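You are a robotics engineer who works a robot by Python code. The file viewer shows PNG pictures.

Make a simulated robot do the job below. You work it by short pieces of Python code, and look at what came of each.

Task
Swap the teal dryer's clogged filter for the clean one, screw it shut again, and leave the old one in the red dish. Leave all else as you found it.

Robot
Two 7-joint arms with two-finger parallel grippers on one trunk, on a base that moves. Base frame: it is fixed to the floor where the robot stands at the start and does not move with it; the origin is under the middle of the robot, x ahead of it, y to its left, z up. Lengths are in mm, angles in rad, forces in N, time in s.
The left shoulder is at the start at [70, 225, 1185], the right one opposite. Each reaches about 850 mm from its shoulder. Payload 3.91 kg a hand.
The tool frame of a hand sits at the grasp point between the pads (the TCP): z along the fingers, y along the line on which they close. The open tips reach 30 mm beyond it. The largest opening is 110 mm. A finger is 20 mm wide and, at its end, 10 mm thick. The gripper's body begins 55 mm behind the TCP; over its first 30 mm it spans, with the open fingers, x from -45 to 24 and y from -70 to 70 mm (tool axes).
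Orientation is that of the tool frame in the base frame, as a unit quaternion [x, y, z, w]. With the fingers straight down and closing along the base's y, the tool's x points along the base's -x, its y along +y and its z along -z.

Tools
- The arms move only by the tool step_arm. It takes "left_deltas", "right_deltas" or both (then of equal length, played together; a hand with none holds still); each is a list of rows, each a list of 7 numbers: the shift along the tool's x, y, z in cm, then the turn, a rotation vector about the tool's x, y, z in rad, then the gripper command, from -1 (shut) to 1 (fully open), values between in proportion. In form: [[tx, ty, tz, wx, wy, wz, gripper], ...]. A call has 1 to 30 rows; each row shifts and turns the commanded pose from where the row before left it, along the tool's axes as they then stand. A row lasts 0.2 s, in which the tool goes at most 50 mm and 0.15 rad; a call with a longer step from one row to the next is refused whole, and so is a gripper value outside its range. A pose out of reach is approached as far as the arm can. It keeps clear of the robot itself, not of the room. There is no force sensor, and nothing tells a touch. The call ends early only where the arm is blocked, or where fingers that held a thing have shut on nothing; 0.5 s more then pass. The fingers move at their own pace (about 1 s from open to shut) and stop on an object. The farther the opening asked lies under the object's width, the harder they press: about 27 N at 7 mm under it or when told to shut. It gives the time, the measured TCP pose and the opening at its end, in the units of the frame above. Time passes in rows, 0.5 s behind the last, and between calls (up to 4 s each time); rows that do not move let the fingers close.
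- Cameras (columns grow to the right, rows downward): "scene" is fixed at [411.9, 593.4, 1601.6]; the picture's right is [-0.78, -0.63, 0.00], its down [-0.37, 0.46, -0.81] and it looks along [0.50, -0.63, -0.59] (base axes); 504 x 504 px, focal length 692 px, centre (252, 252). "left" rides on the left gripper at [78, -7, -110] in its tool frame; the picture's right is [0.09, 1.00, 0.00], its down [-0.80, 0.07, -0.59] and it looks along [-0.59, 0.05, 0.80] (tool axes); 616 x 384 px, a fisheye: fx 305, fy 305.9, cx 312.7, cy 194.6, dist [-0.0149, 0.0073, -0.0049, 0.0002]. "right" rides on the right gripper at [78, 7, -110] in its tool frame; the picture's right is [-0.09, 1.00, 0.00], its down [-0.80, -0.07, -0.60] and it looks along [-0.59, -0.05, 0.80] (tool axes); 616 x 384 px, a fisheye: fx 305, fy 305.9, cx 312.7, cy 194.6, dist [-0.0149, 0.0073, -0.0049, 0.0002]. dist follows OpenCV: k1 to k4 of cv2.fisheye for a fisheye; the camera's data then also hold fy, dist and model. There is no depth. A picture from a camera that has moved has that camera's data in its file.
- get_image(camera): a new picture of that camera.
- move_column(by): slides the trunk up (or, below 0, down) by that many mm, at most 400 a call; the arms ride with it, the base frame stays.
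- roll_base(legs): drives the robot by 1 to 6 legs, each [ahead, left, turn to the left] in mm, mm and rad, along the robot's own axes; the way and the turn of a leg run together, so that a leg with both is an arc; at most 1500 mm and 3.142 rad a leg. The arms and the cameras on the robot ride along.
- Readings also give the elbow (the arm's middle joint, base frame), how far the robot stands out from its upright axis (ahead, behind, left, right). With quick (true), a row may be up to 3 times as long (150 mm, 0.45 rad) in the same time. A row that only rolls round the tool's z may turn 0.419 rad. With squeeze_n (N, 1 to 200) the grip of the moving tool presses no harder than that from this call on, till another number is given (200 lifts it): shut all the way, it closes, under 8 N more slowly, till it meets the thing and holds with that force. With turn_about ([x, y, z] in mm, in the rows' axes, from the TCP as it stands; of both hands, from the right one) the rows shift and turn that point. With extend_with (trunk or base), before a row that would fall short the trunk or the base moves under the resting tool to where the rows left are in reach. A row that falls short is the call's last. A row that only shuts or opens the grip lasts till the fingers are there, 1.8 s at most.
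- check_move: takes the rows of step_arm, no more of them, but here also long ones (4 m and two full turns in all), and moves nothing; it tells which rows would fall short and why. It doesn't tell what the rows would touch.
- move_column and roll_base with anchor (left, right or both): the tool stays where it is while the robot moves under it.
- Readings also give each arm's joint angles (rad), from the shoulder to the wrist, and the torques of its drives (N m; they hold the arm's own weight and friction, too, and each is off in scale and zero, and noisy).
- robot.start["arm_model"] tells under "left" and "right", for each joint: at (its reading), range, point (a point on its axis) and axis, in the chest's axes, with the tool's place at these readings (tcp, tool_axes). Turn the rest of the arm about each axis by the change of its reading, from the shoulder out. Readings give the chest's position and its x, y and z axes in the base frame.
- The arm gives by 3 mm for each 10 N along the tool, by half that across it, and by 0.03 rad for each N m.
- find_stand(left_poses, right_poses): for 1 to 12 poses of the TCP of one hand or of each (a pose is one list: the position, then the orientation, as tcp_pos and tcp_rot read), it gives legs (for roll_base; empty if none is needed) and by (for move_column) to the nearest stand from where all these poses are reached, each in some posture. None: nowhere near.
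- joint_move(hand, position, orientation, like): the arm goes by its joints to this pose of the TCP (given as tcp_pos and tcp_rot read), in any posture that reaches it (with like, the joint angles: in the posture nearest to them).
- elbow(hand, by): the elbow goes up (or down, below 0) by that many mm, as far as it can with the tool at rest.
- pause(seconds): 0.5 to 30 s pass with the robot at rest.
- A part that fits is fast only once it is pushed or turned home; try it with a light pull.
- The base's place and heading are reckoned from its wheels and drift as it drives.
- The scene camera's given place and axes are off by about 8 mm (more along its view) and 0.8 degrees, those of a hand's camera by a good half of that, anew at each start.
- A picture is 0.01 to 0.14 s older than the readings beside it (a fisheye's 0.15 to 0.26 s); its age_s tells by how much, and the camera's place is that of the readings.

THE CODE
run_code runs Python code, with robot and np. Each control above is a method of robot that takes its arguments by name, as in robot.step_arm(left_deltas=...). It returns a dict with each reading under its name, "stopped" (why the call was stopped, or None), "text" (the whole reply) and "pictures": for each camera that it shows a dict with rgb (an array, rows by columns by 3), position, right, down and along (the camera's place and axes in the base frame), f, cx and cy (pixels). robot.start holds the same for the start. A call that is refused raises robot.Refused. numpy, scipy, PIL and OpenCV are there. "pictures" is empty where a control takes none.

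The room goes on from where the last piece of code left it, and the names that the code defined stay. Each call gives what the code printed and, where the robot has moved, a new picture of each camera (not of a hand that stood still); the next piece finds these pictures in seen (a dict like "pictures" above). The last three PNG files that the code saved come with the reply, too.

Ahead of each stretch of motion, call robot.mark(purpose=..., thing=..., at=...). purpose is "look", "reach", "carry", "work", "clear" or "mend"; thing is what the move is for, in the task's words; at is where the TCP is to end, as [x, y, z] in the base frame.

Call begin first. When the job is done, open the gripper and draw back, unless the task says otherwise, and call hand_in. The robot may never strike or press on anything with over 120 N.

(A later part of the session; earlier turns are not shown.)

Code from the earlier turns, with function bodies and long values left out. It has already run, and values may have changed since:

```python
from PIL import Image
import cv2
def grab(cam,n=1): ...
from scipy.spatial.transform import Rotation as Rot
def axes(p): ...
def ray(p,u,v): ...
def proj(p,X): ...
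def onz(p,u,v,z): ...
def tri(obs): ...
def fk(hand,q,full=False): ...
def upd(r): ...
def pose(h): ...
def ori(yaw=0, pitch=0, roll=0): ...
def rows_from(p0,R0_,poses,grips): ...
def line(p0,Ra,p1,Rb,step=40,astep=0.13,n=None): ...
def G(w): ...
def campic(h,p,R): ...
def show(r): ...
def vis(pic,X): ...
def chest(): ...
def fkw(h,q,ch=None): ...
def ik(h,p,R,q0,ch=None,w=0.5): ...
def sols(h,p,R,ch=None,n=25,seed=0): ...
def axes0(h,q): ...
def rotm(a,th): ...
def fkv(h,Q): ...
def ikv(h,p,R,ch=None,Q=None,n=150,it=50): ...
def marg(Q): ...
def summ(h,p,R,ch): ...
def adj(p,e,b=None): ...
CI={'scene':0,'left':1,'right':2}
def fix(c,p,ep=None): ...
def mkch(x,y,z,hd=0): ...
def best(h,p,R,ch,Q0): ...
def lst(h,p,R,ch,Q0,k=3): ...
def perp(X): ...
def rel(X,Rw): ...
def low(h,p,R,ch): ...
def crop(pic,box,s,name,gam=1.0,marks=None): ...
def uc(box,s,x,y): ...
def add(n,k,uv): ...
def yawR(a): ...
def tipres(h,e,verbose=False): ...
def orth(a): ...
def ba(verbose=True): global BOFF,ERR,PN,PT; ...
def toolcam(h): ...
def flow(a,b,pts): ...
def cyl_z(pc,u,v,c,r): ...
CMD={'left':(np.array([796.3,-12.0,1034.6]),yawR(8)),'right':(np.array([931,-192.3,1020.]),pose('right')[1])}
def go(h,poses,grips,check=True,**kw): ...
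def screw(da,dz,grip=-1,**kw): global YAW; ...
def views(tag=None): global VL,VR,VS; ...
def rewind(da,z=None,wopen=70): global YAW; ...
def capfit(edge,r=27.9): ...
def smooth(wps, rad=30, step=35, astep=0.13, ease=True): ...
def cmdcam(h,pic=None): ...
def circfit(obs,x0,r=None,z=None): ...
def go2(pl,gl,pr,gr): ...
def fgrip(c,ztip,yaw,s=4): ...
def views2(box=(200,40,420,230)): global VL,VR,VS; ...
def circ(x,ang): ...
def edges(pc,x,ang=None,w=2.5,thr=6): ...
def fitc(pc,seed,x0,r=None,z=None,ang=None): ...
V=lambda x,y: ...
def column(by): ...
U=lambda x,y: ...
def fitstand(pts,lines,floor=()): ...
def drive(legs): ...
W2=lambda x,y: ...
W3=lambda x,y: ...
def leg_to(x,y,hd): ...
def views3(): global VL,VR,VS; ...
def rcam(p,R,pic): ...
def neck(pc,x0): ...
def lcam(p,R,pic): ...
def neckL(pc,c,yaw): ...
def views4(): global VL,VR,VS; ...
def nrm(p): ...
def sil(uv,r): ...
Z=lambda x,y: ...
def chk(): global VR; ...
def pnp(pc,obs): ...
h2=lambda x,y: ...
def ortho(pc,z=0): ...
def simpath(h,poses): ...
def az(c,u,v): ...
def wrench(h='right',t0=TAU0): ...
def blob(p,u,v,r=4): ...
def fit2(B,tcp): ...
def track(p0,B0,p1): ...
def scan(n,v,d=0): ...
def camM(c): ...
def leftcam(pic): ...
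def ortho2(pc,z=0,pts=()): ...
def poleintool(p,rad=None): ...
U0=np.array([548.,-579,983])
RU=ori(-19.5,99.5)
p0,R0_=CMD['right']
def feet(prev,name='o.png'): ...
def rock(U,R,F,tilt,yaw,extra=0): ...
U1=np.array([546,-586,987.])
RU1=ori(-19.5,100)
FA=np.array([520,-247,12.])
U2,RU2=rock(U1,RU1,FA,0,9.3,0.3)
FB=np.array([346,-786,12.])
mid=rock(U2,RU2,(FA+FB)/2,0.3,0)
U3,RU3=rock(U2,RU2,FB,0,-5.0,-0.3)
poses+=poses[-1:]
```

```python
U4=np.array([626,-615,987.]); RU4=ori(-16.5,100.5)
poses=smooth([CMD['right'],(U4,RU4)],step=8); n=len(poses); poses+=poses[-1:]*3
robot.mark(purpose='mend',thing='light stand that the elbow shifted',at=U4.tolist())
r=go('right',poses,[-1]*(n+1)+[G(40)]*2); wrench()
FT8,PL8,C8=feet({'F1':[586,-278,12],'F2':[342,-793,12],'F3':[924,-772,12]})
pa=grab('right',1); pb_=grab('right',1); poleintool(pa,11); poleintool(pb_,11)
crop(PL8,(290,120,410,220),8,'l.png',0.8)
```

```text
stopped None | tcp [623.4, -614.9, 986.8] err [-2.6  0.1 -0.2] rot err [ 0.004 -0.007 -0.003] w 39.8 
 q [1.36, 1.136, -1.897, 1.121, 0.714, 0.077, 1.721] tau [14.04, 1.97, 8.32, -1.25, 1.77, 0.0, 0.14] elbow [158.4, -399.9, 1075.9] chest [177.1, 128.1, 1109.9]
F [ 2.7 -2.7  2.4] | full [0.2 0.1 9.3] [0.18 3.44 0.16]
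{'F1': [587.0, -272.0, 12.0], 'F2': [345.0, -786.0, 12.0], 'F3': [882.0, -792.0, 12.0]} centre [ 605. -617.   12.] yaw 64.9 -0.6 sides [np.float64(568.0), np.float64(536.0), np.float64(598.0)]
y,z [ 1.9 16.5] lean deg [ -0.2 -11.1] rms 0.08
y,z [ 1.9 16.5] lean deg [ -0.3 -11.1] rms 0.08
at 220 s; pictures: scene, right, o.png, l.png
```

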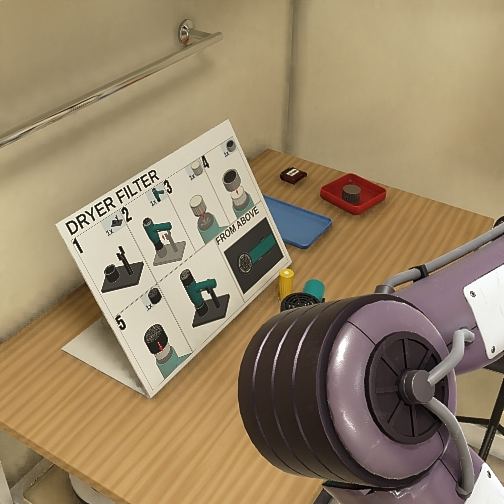

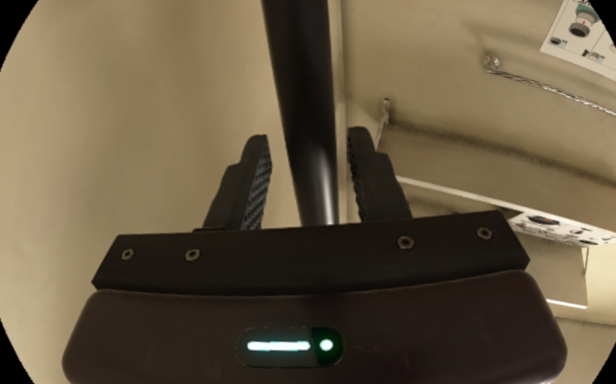

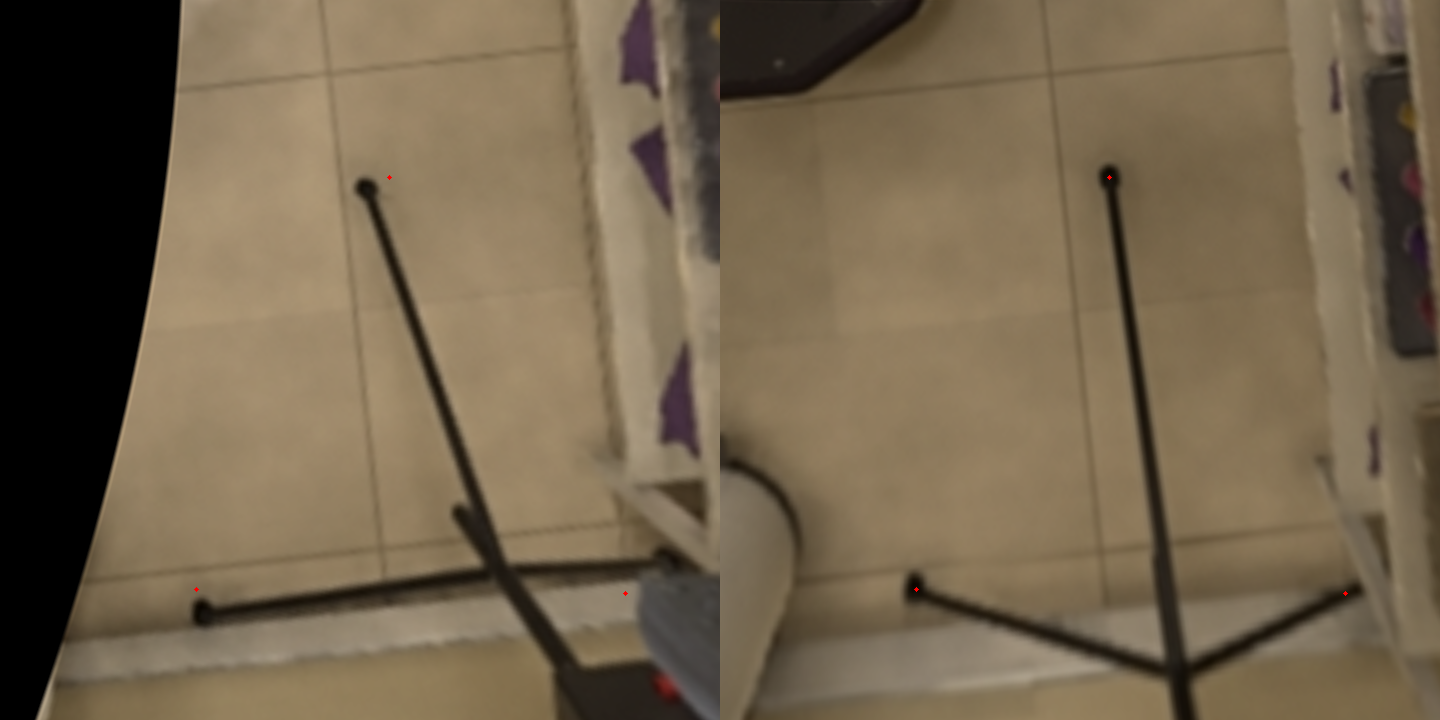

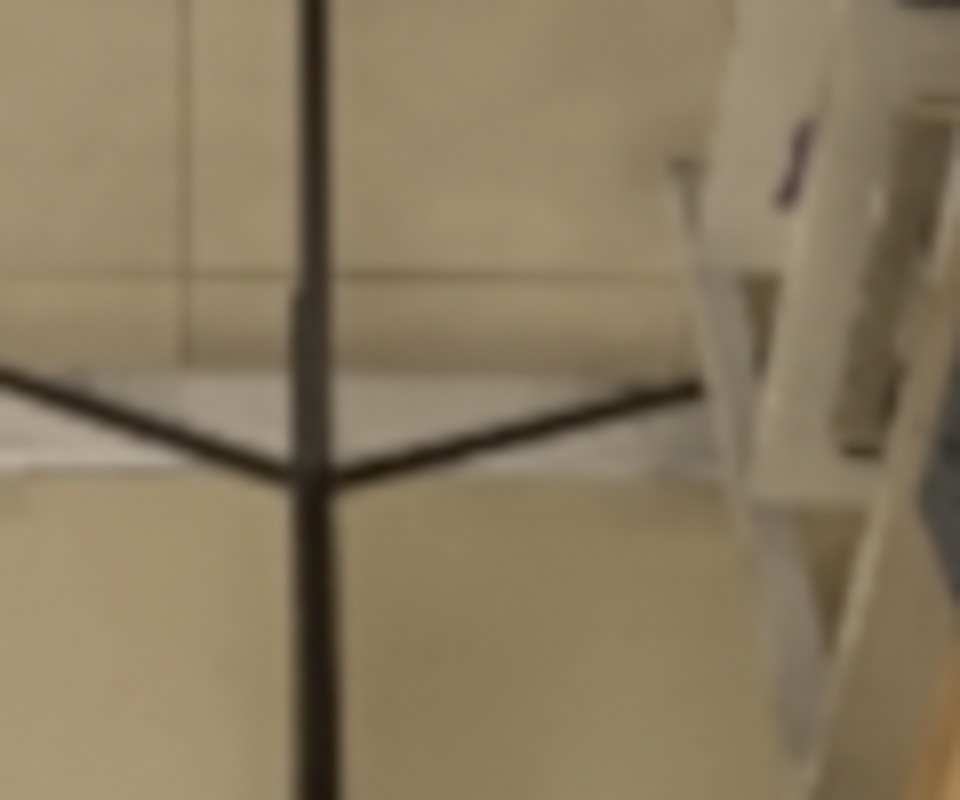

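```python
p0,Rr0=CMD['right']; zt=Rr0.apply([0,0,1]); END=np.array([480,-500,965.])
poses=smooth([(p0,Rr0),(p0-70*zt,Rr0),(END,ori(-16.5,90))],rad=35,step=30); poses+=poses[-1:]
robot.mark(purpose='clear',thing='light stand',at=END.tolist())
r=go('right',poses,G(90))
FT9,PL9,C9=feet({'F1':[586,-275,12],'F2':[344,-788,12],'F3':[924,-772,12]})
pr=grab('right',3); ps=grab('scene',3)
crop(PL9,(0,0,616,384),2,'l.png',0.8); crop(ps,(200,120,440,340),4,'s.png',0.9)
cr=adj(campic('right',*pose('right')),ERR[CI['right']]); g=pr['rgb'].mean(2)
for v in(40,80,120):
    row=g[v,150:330]; idx=np.where(row<70)[0]+150
    if len(idx): print(v,idx[0],idx[-1],az(cr,(idx[0]+idx[-1])/2,v),cr['position'])
```

```text
stopped None | tcp [477.9, -498.1, 963.2] err [-2.1  1.9 -1.8] rot err [ 0.009 -0.009 -0.   ] w 90.0 
 q [1.354, 1.754, -1.915, 1.965, 0.55, -0.019, 1.401] tau [5.64, 1.3, 9.46, 1.08, 1.92, 0.23, 0.11] elbow [-14.5, -354.9, 1109.4] chest [176.0, 129.4, 1107.1]
{'F1': [587.0, -273.0, 12.0], 'F2': [346.0, -787.0, 12.0], 'F3': [882.0, -792.0, 12.0]} centre [ 605. -617.   12.] yaw 64.9 -0.6 sides [np.float64(567.0), np.float64(536.0), np.float64(597.0)]
40 226 249 -30.72300628563769 [ 376.519 -459.738  889.69 ]
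80 234 256 -30.586651295329993 [ 376.519 -459.738  889.69 ]
120 242 262 -30.649486180918384 [ 376.519 -459.738  889.69 ]
at 223 s; pictures: scene, right, o.png, l.png, s.png
```

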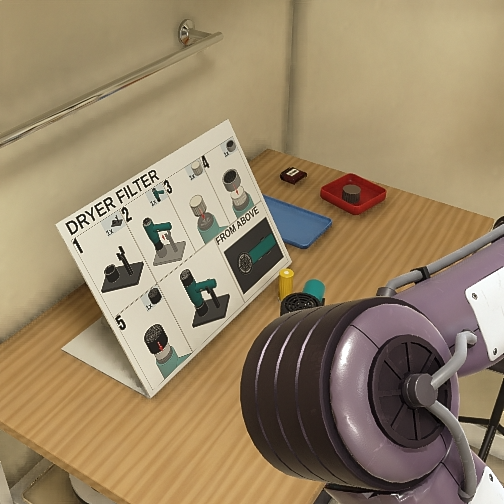

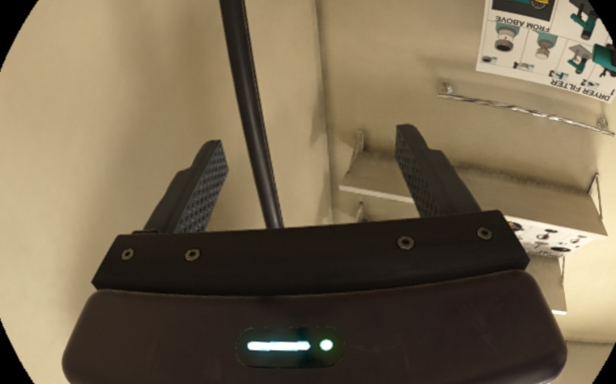

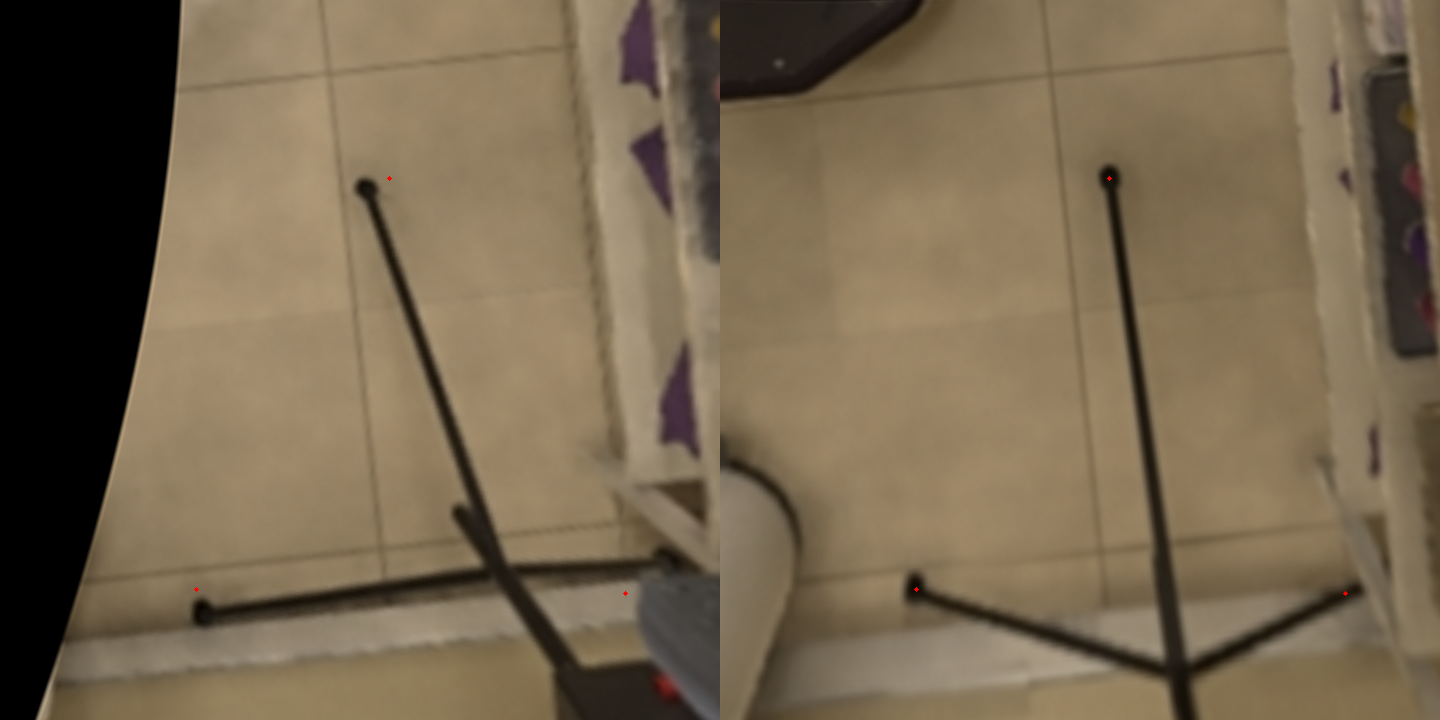

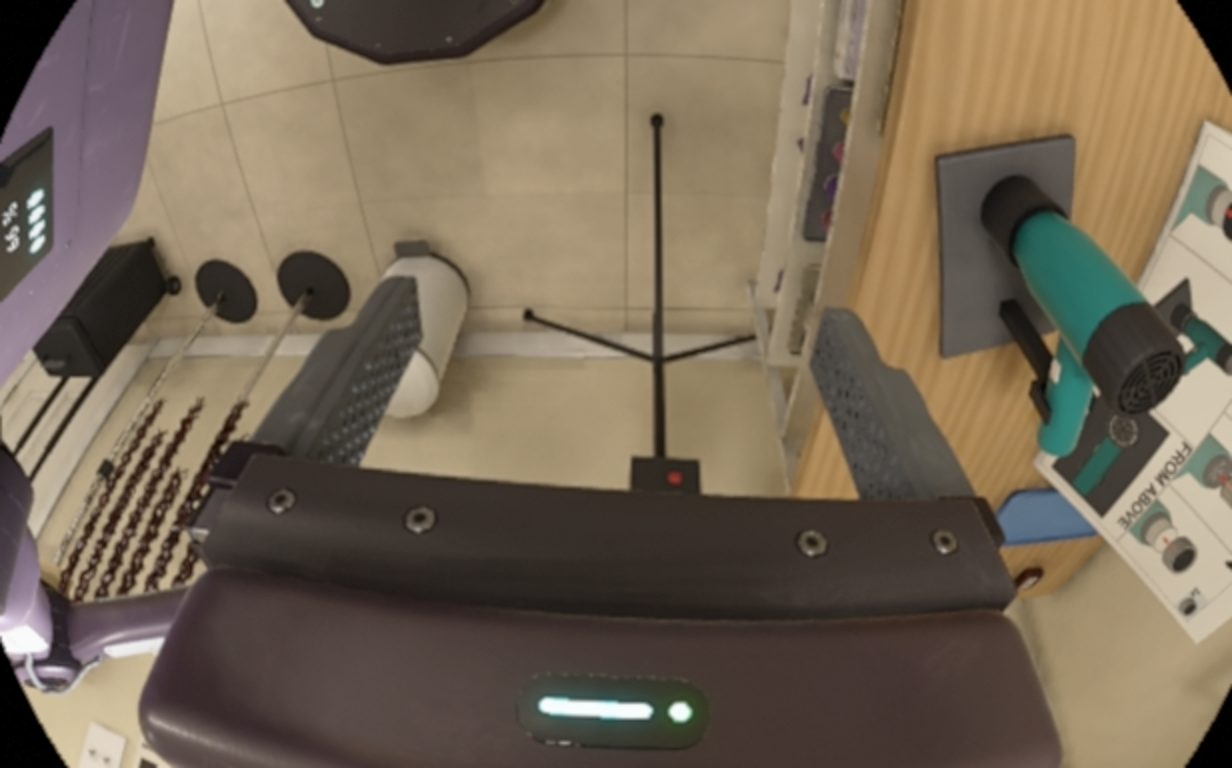

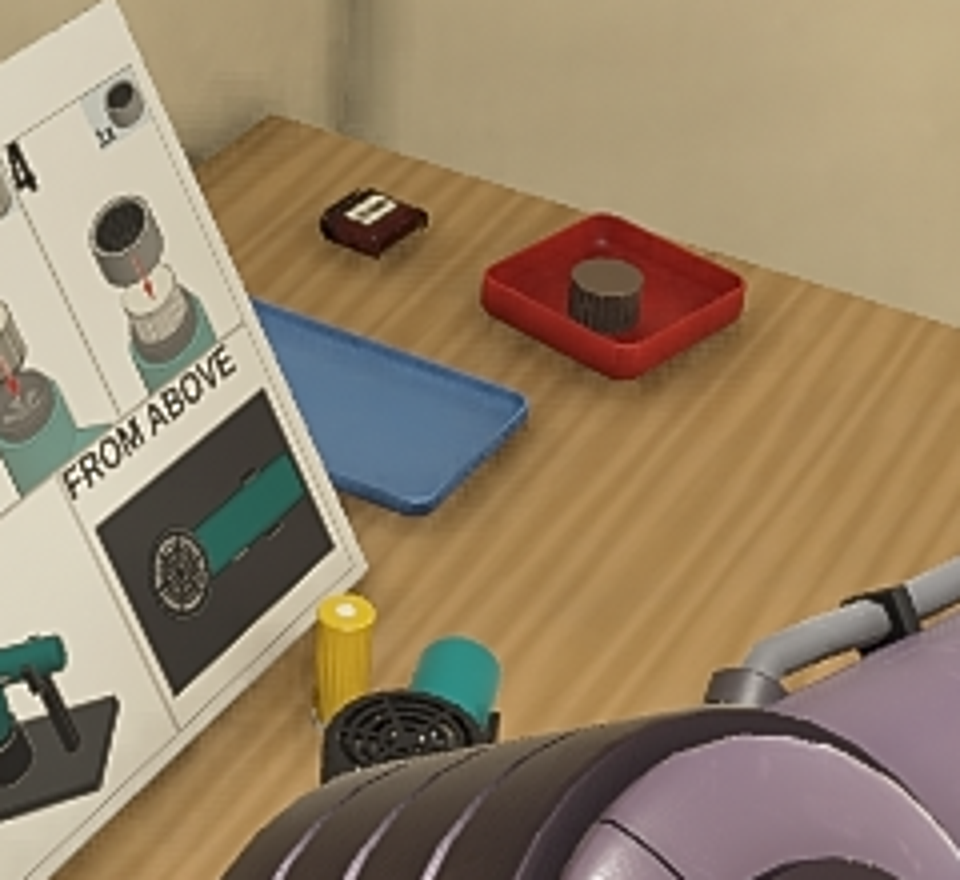

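Request:
hand_in()

```text
Handed in.
```

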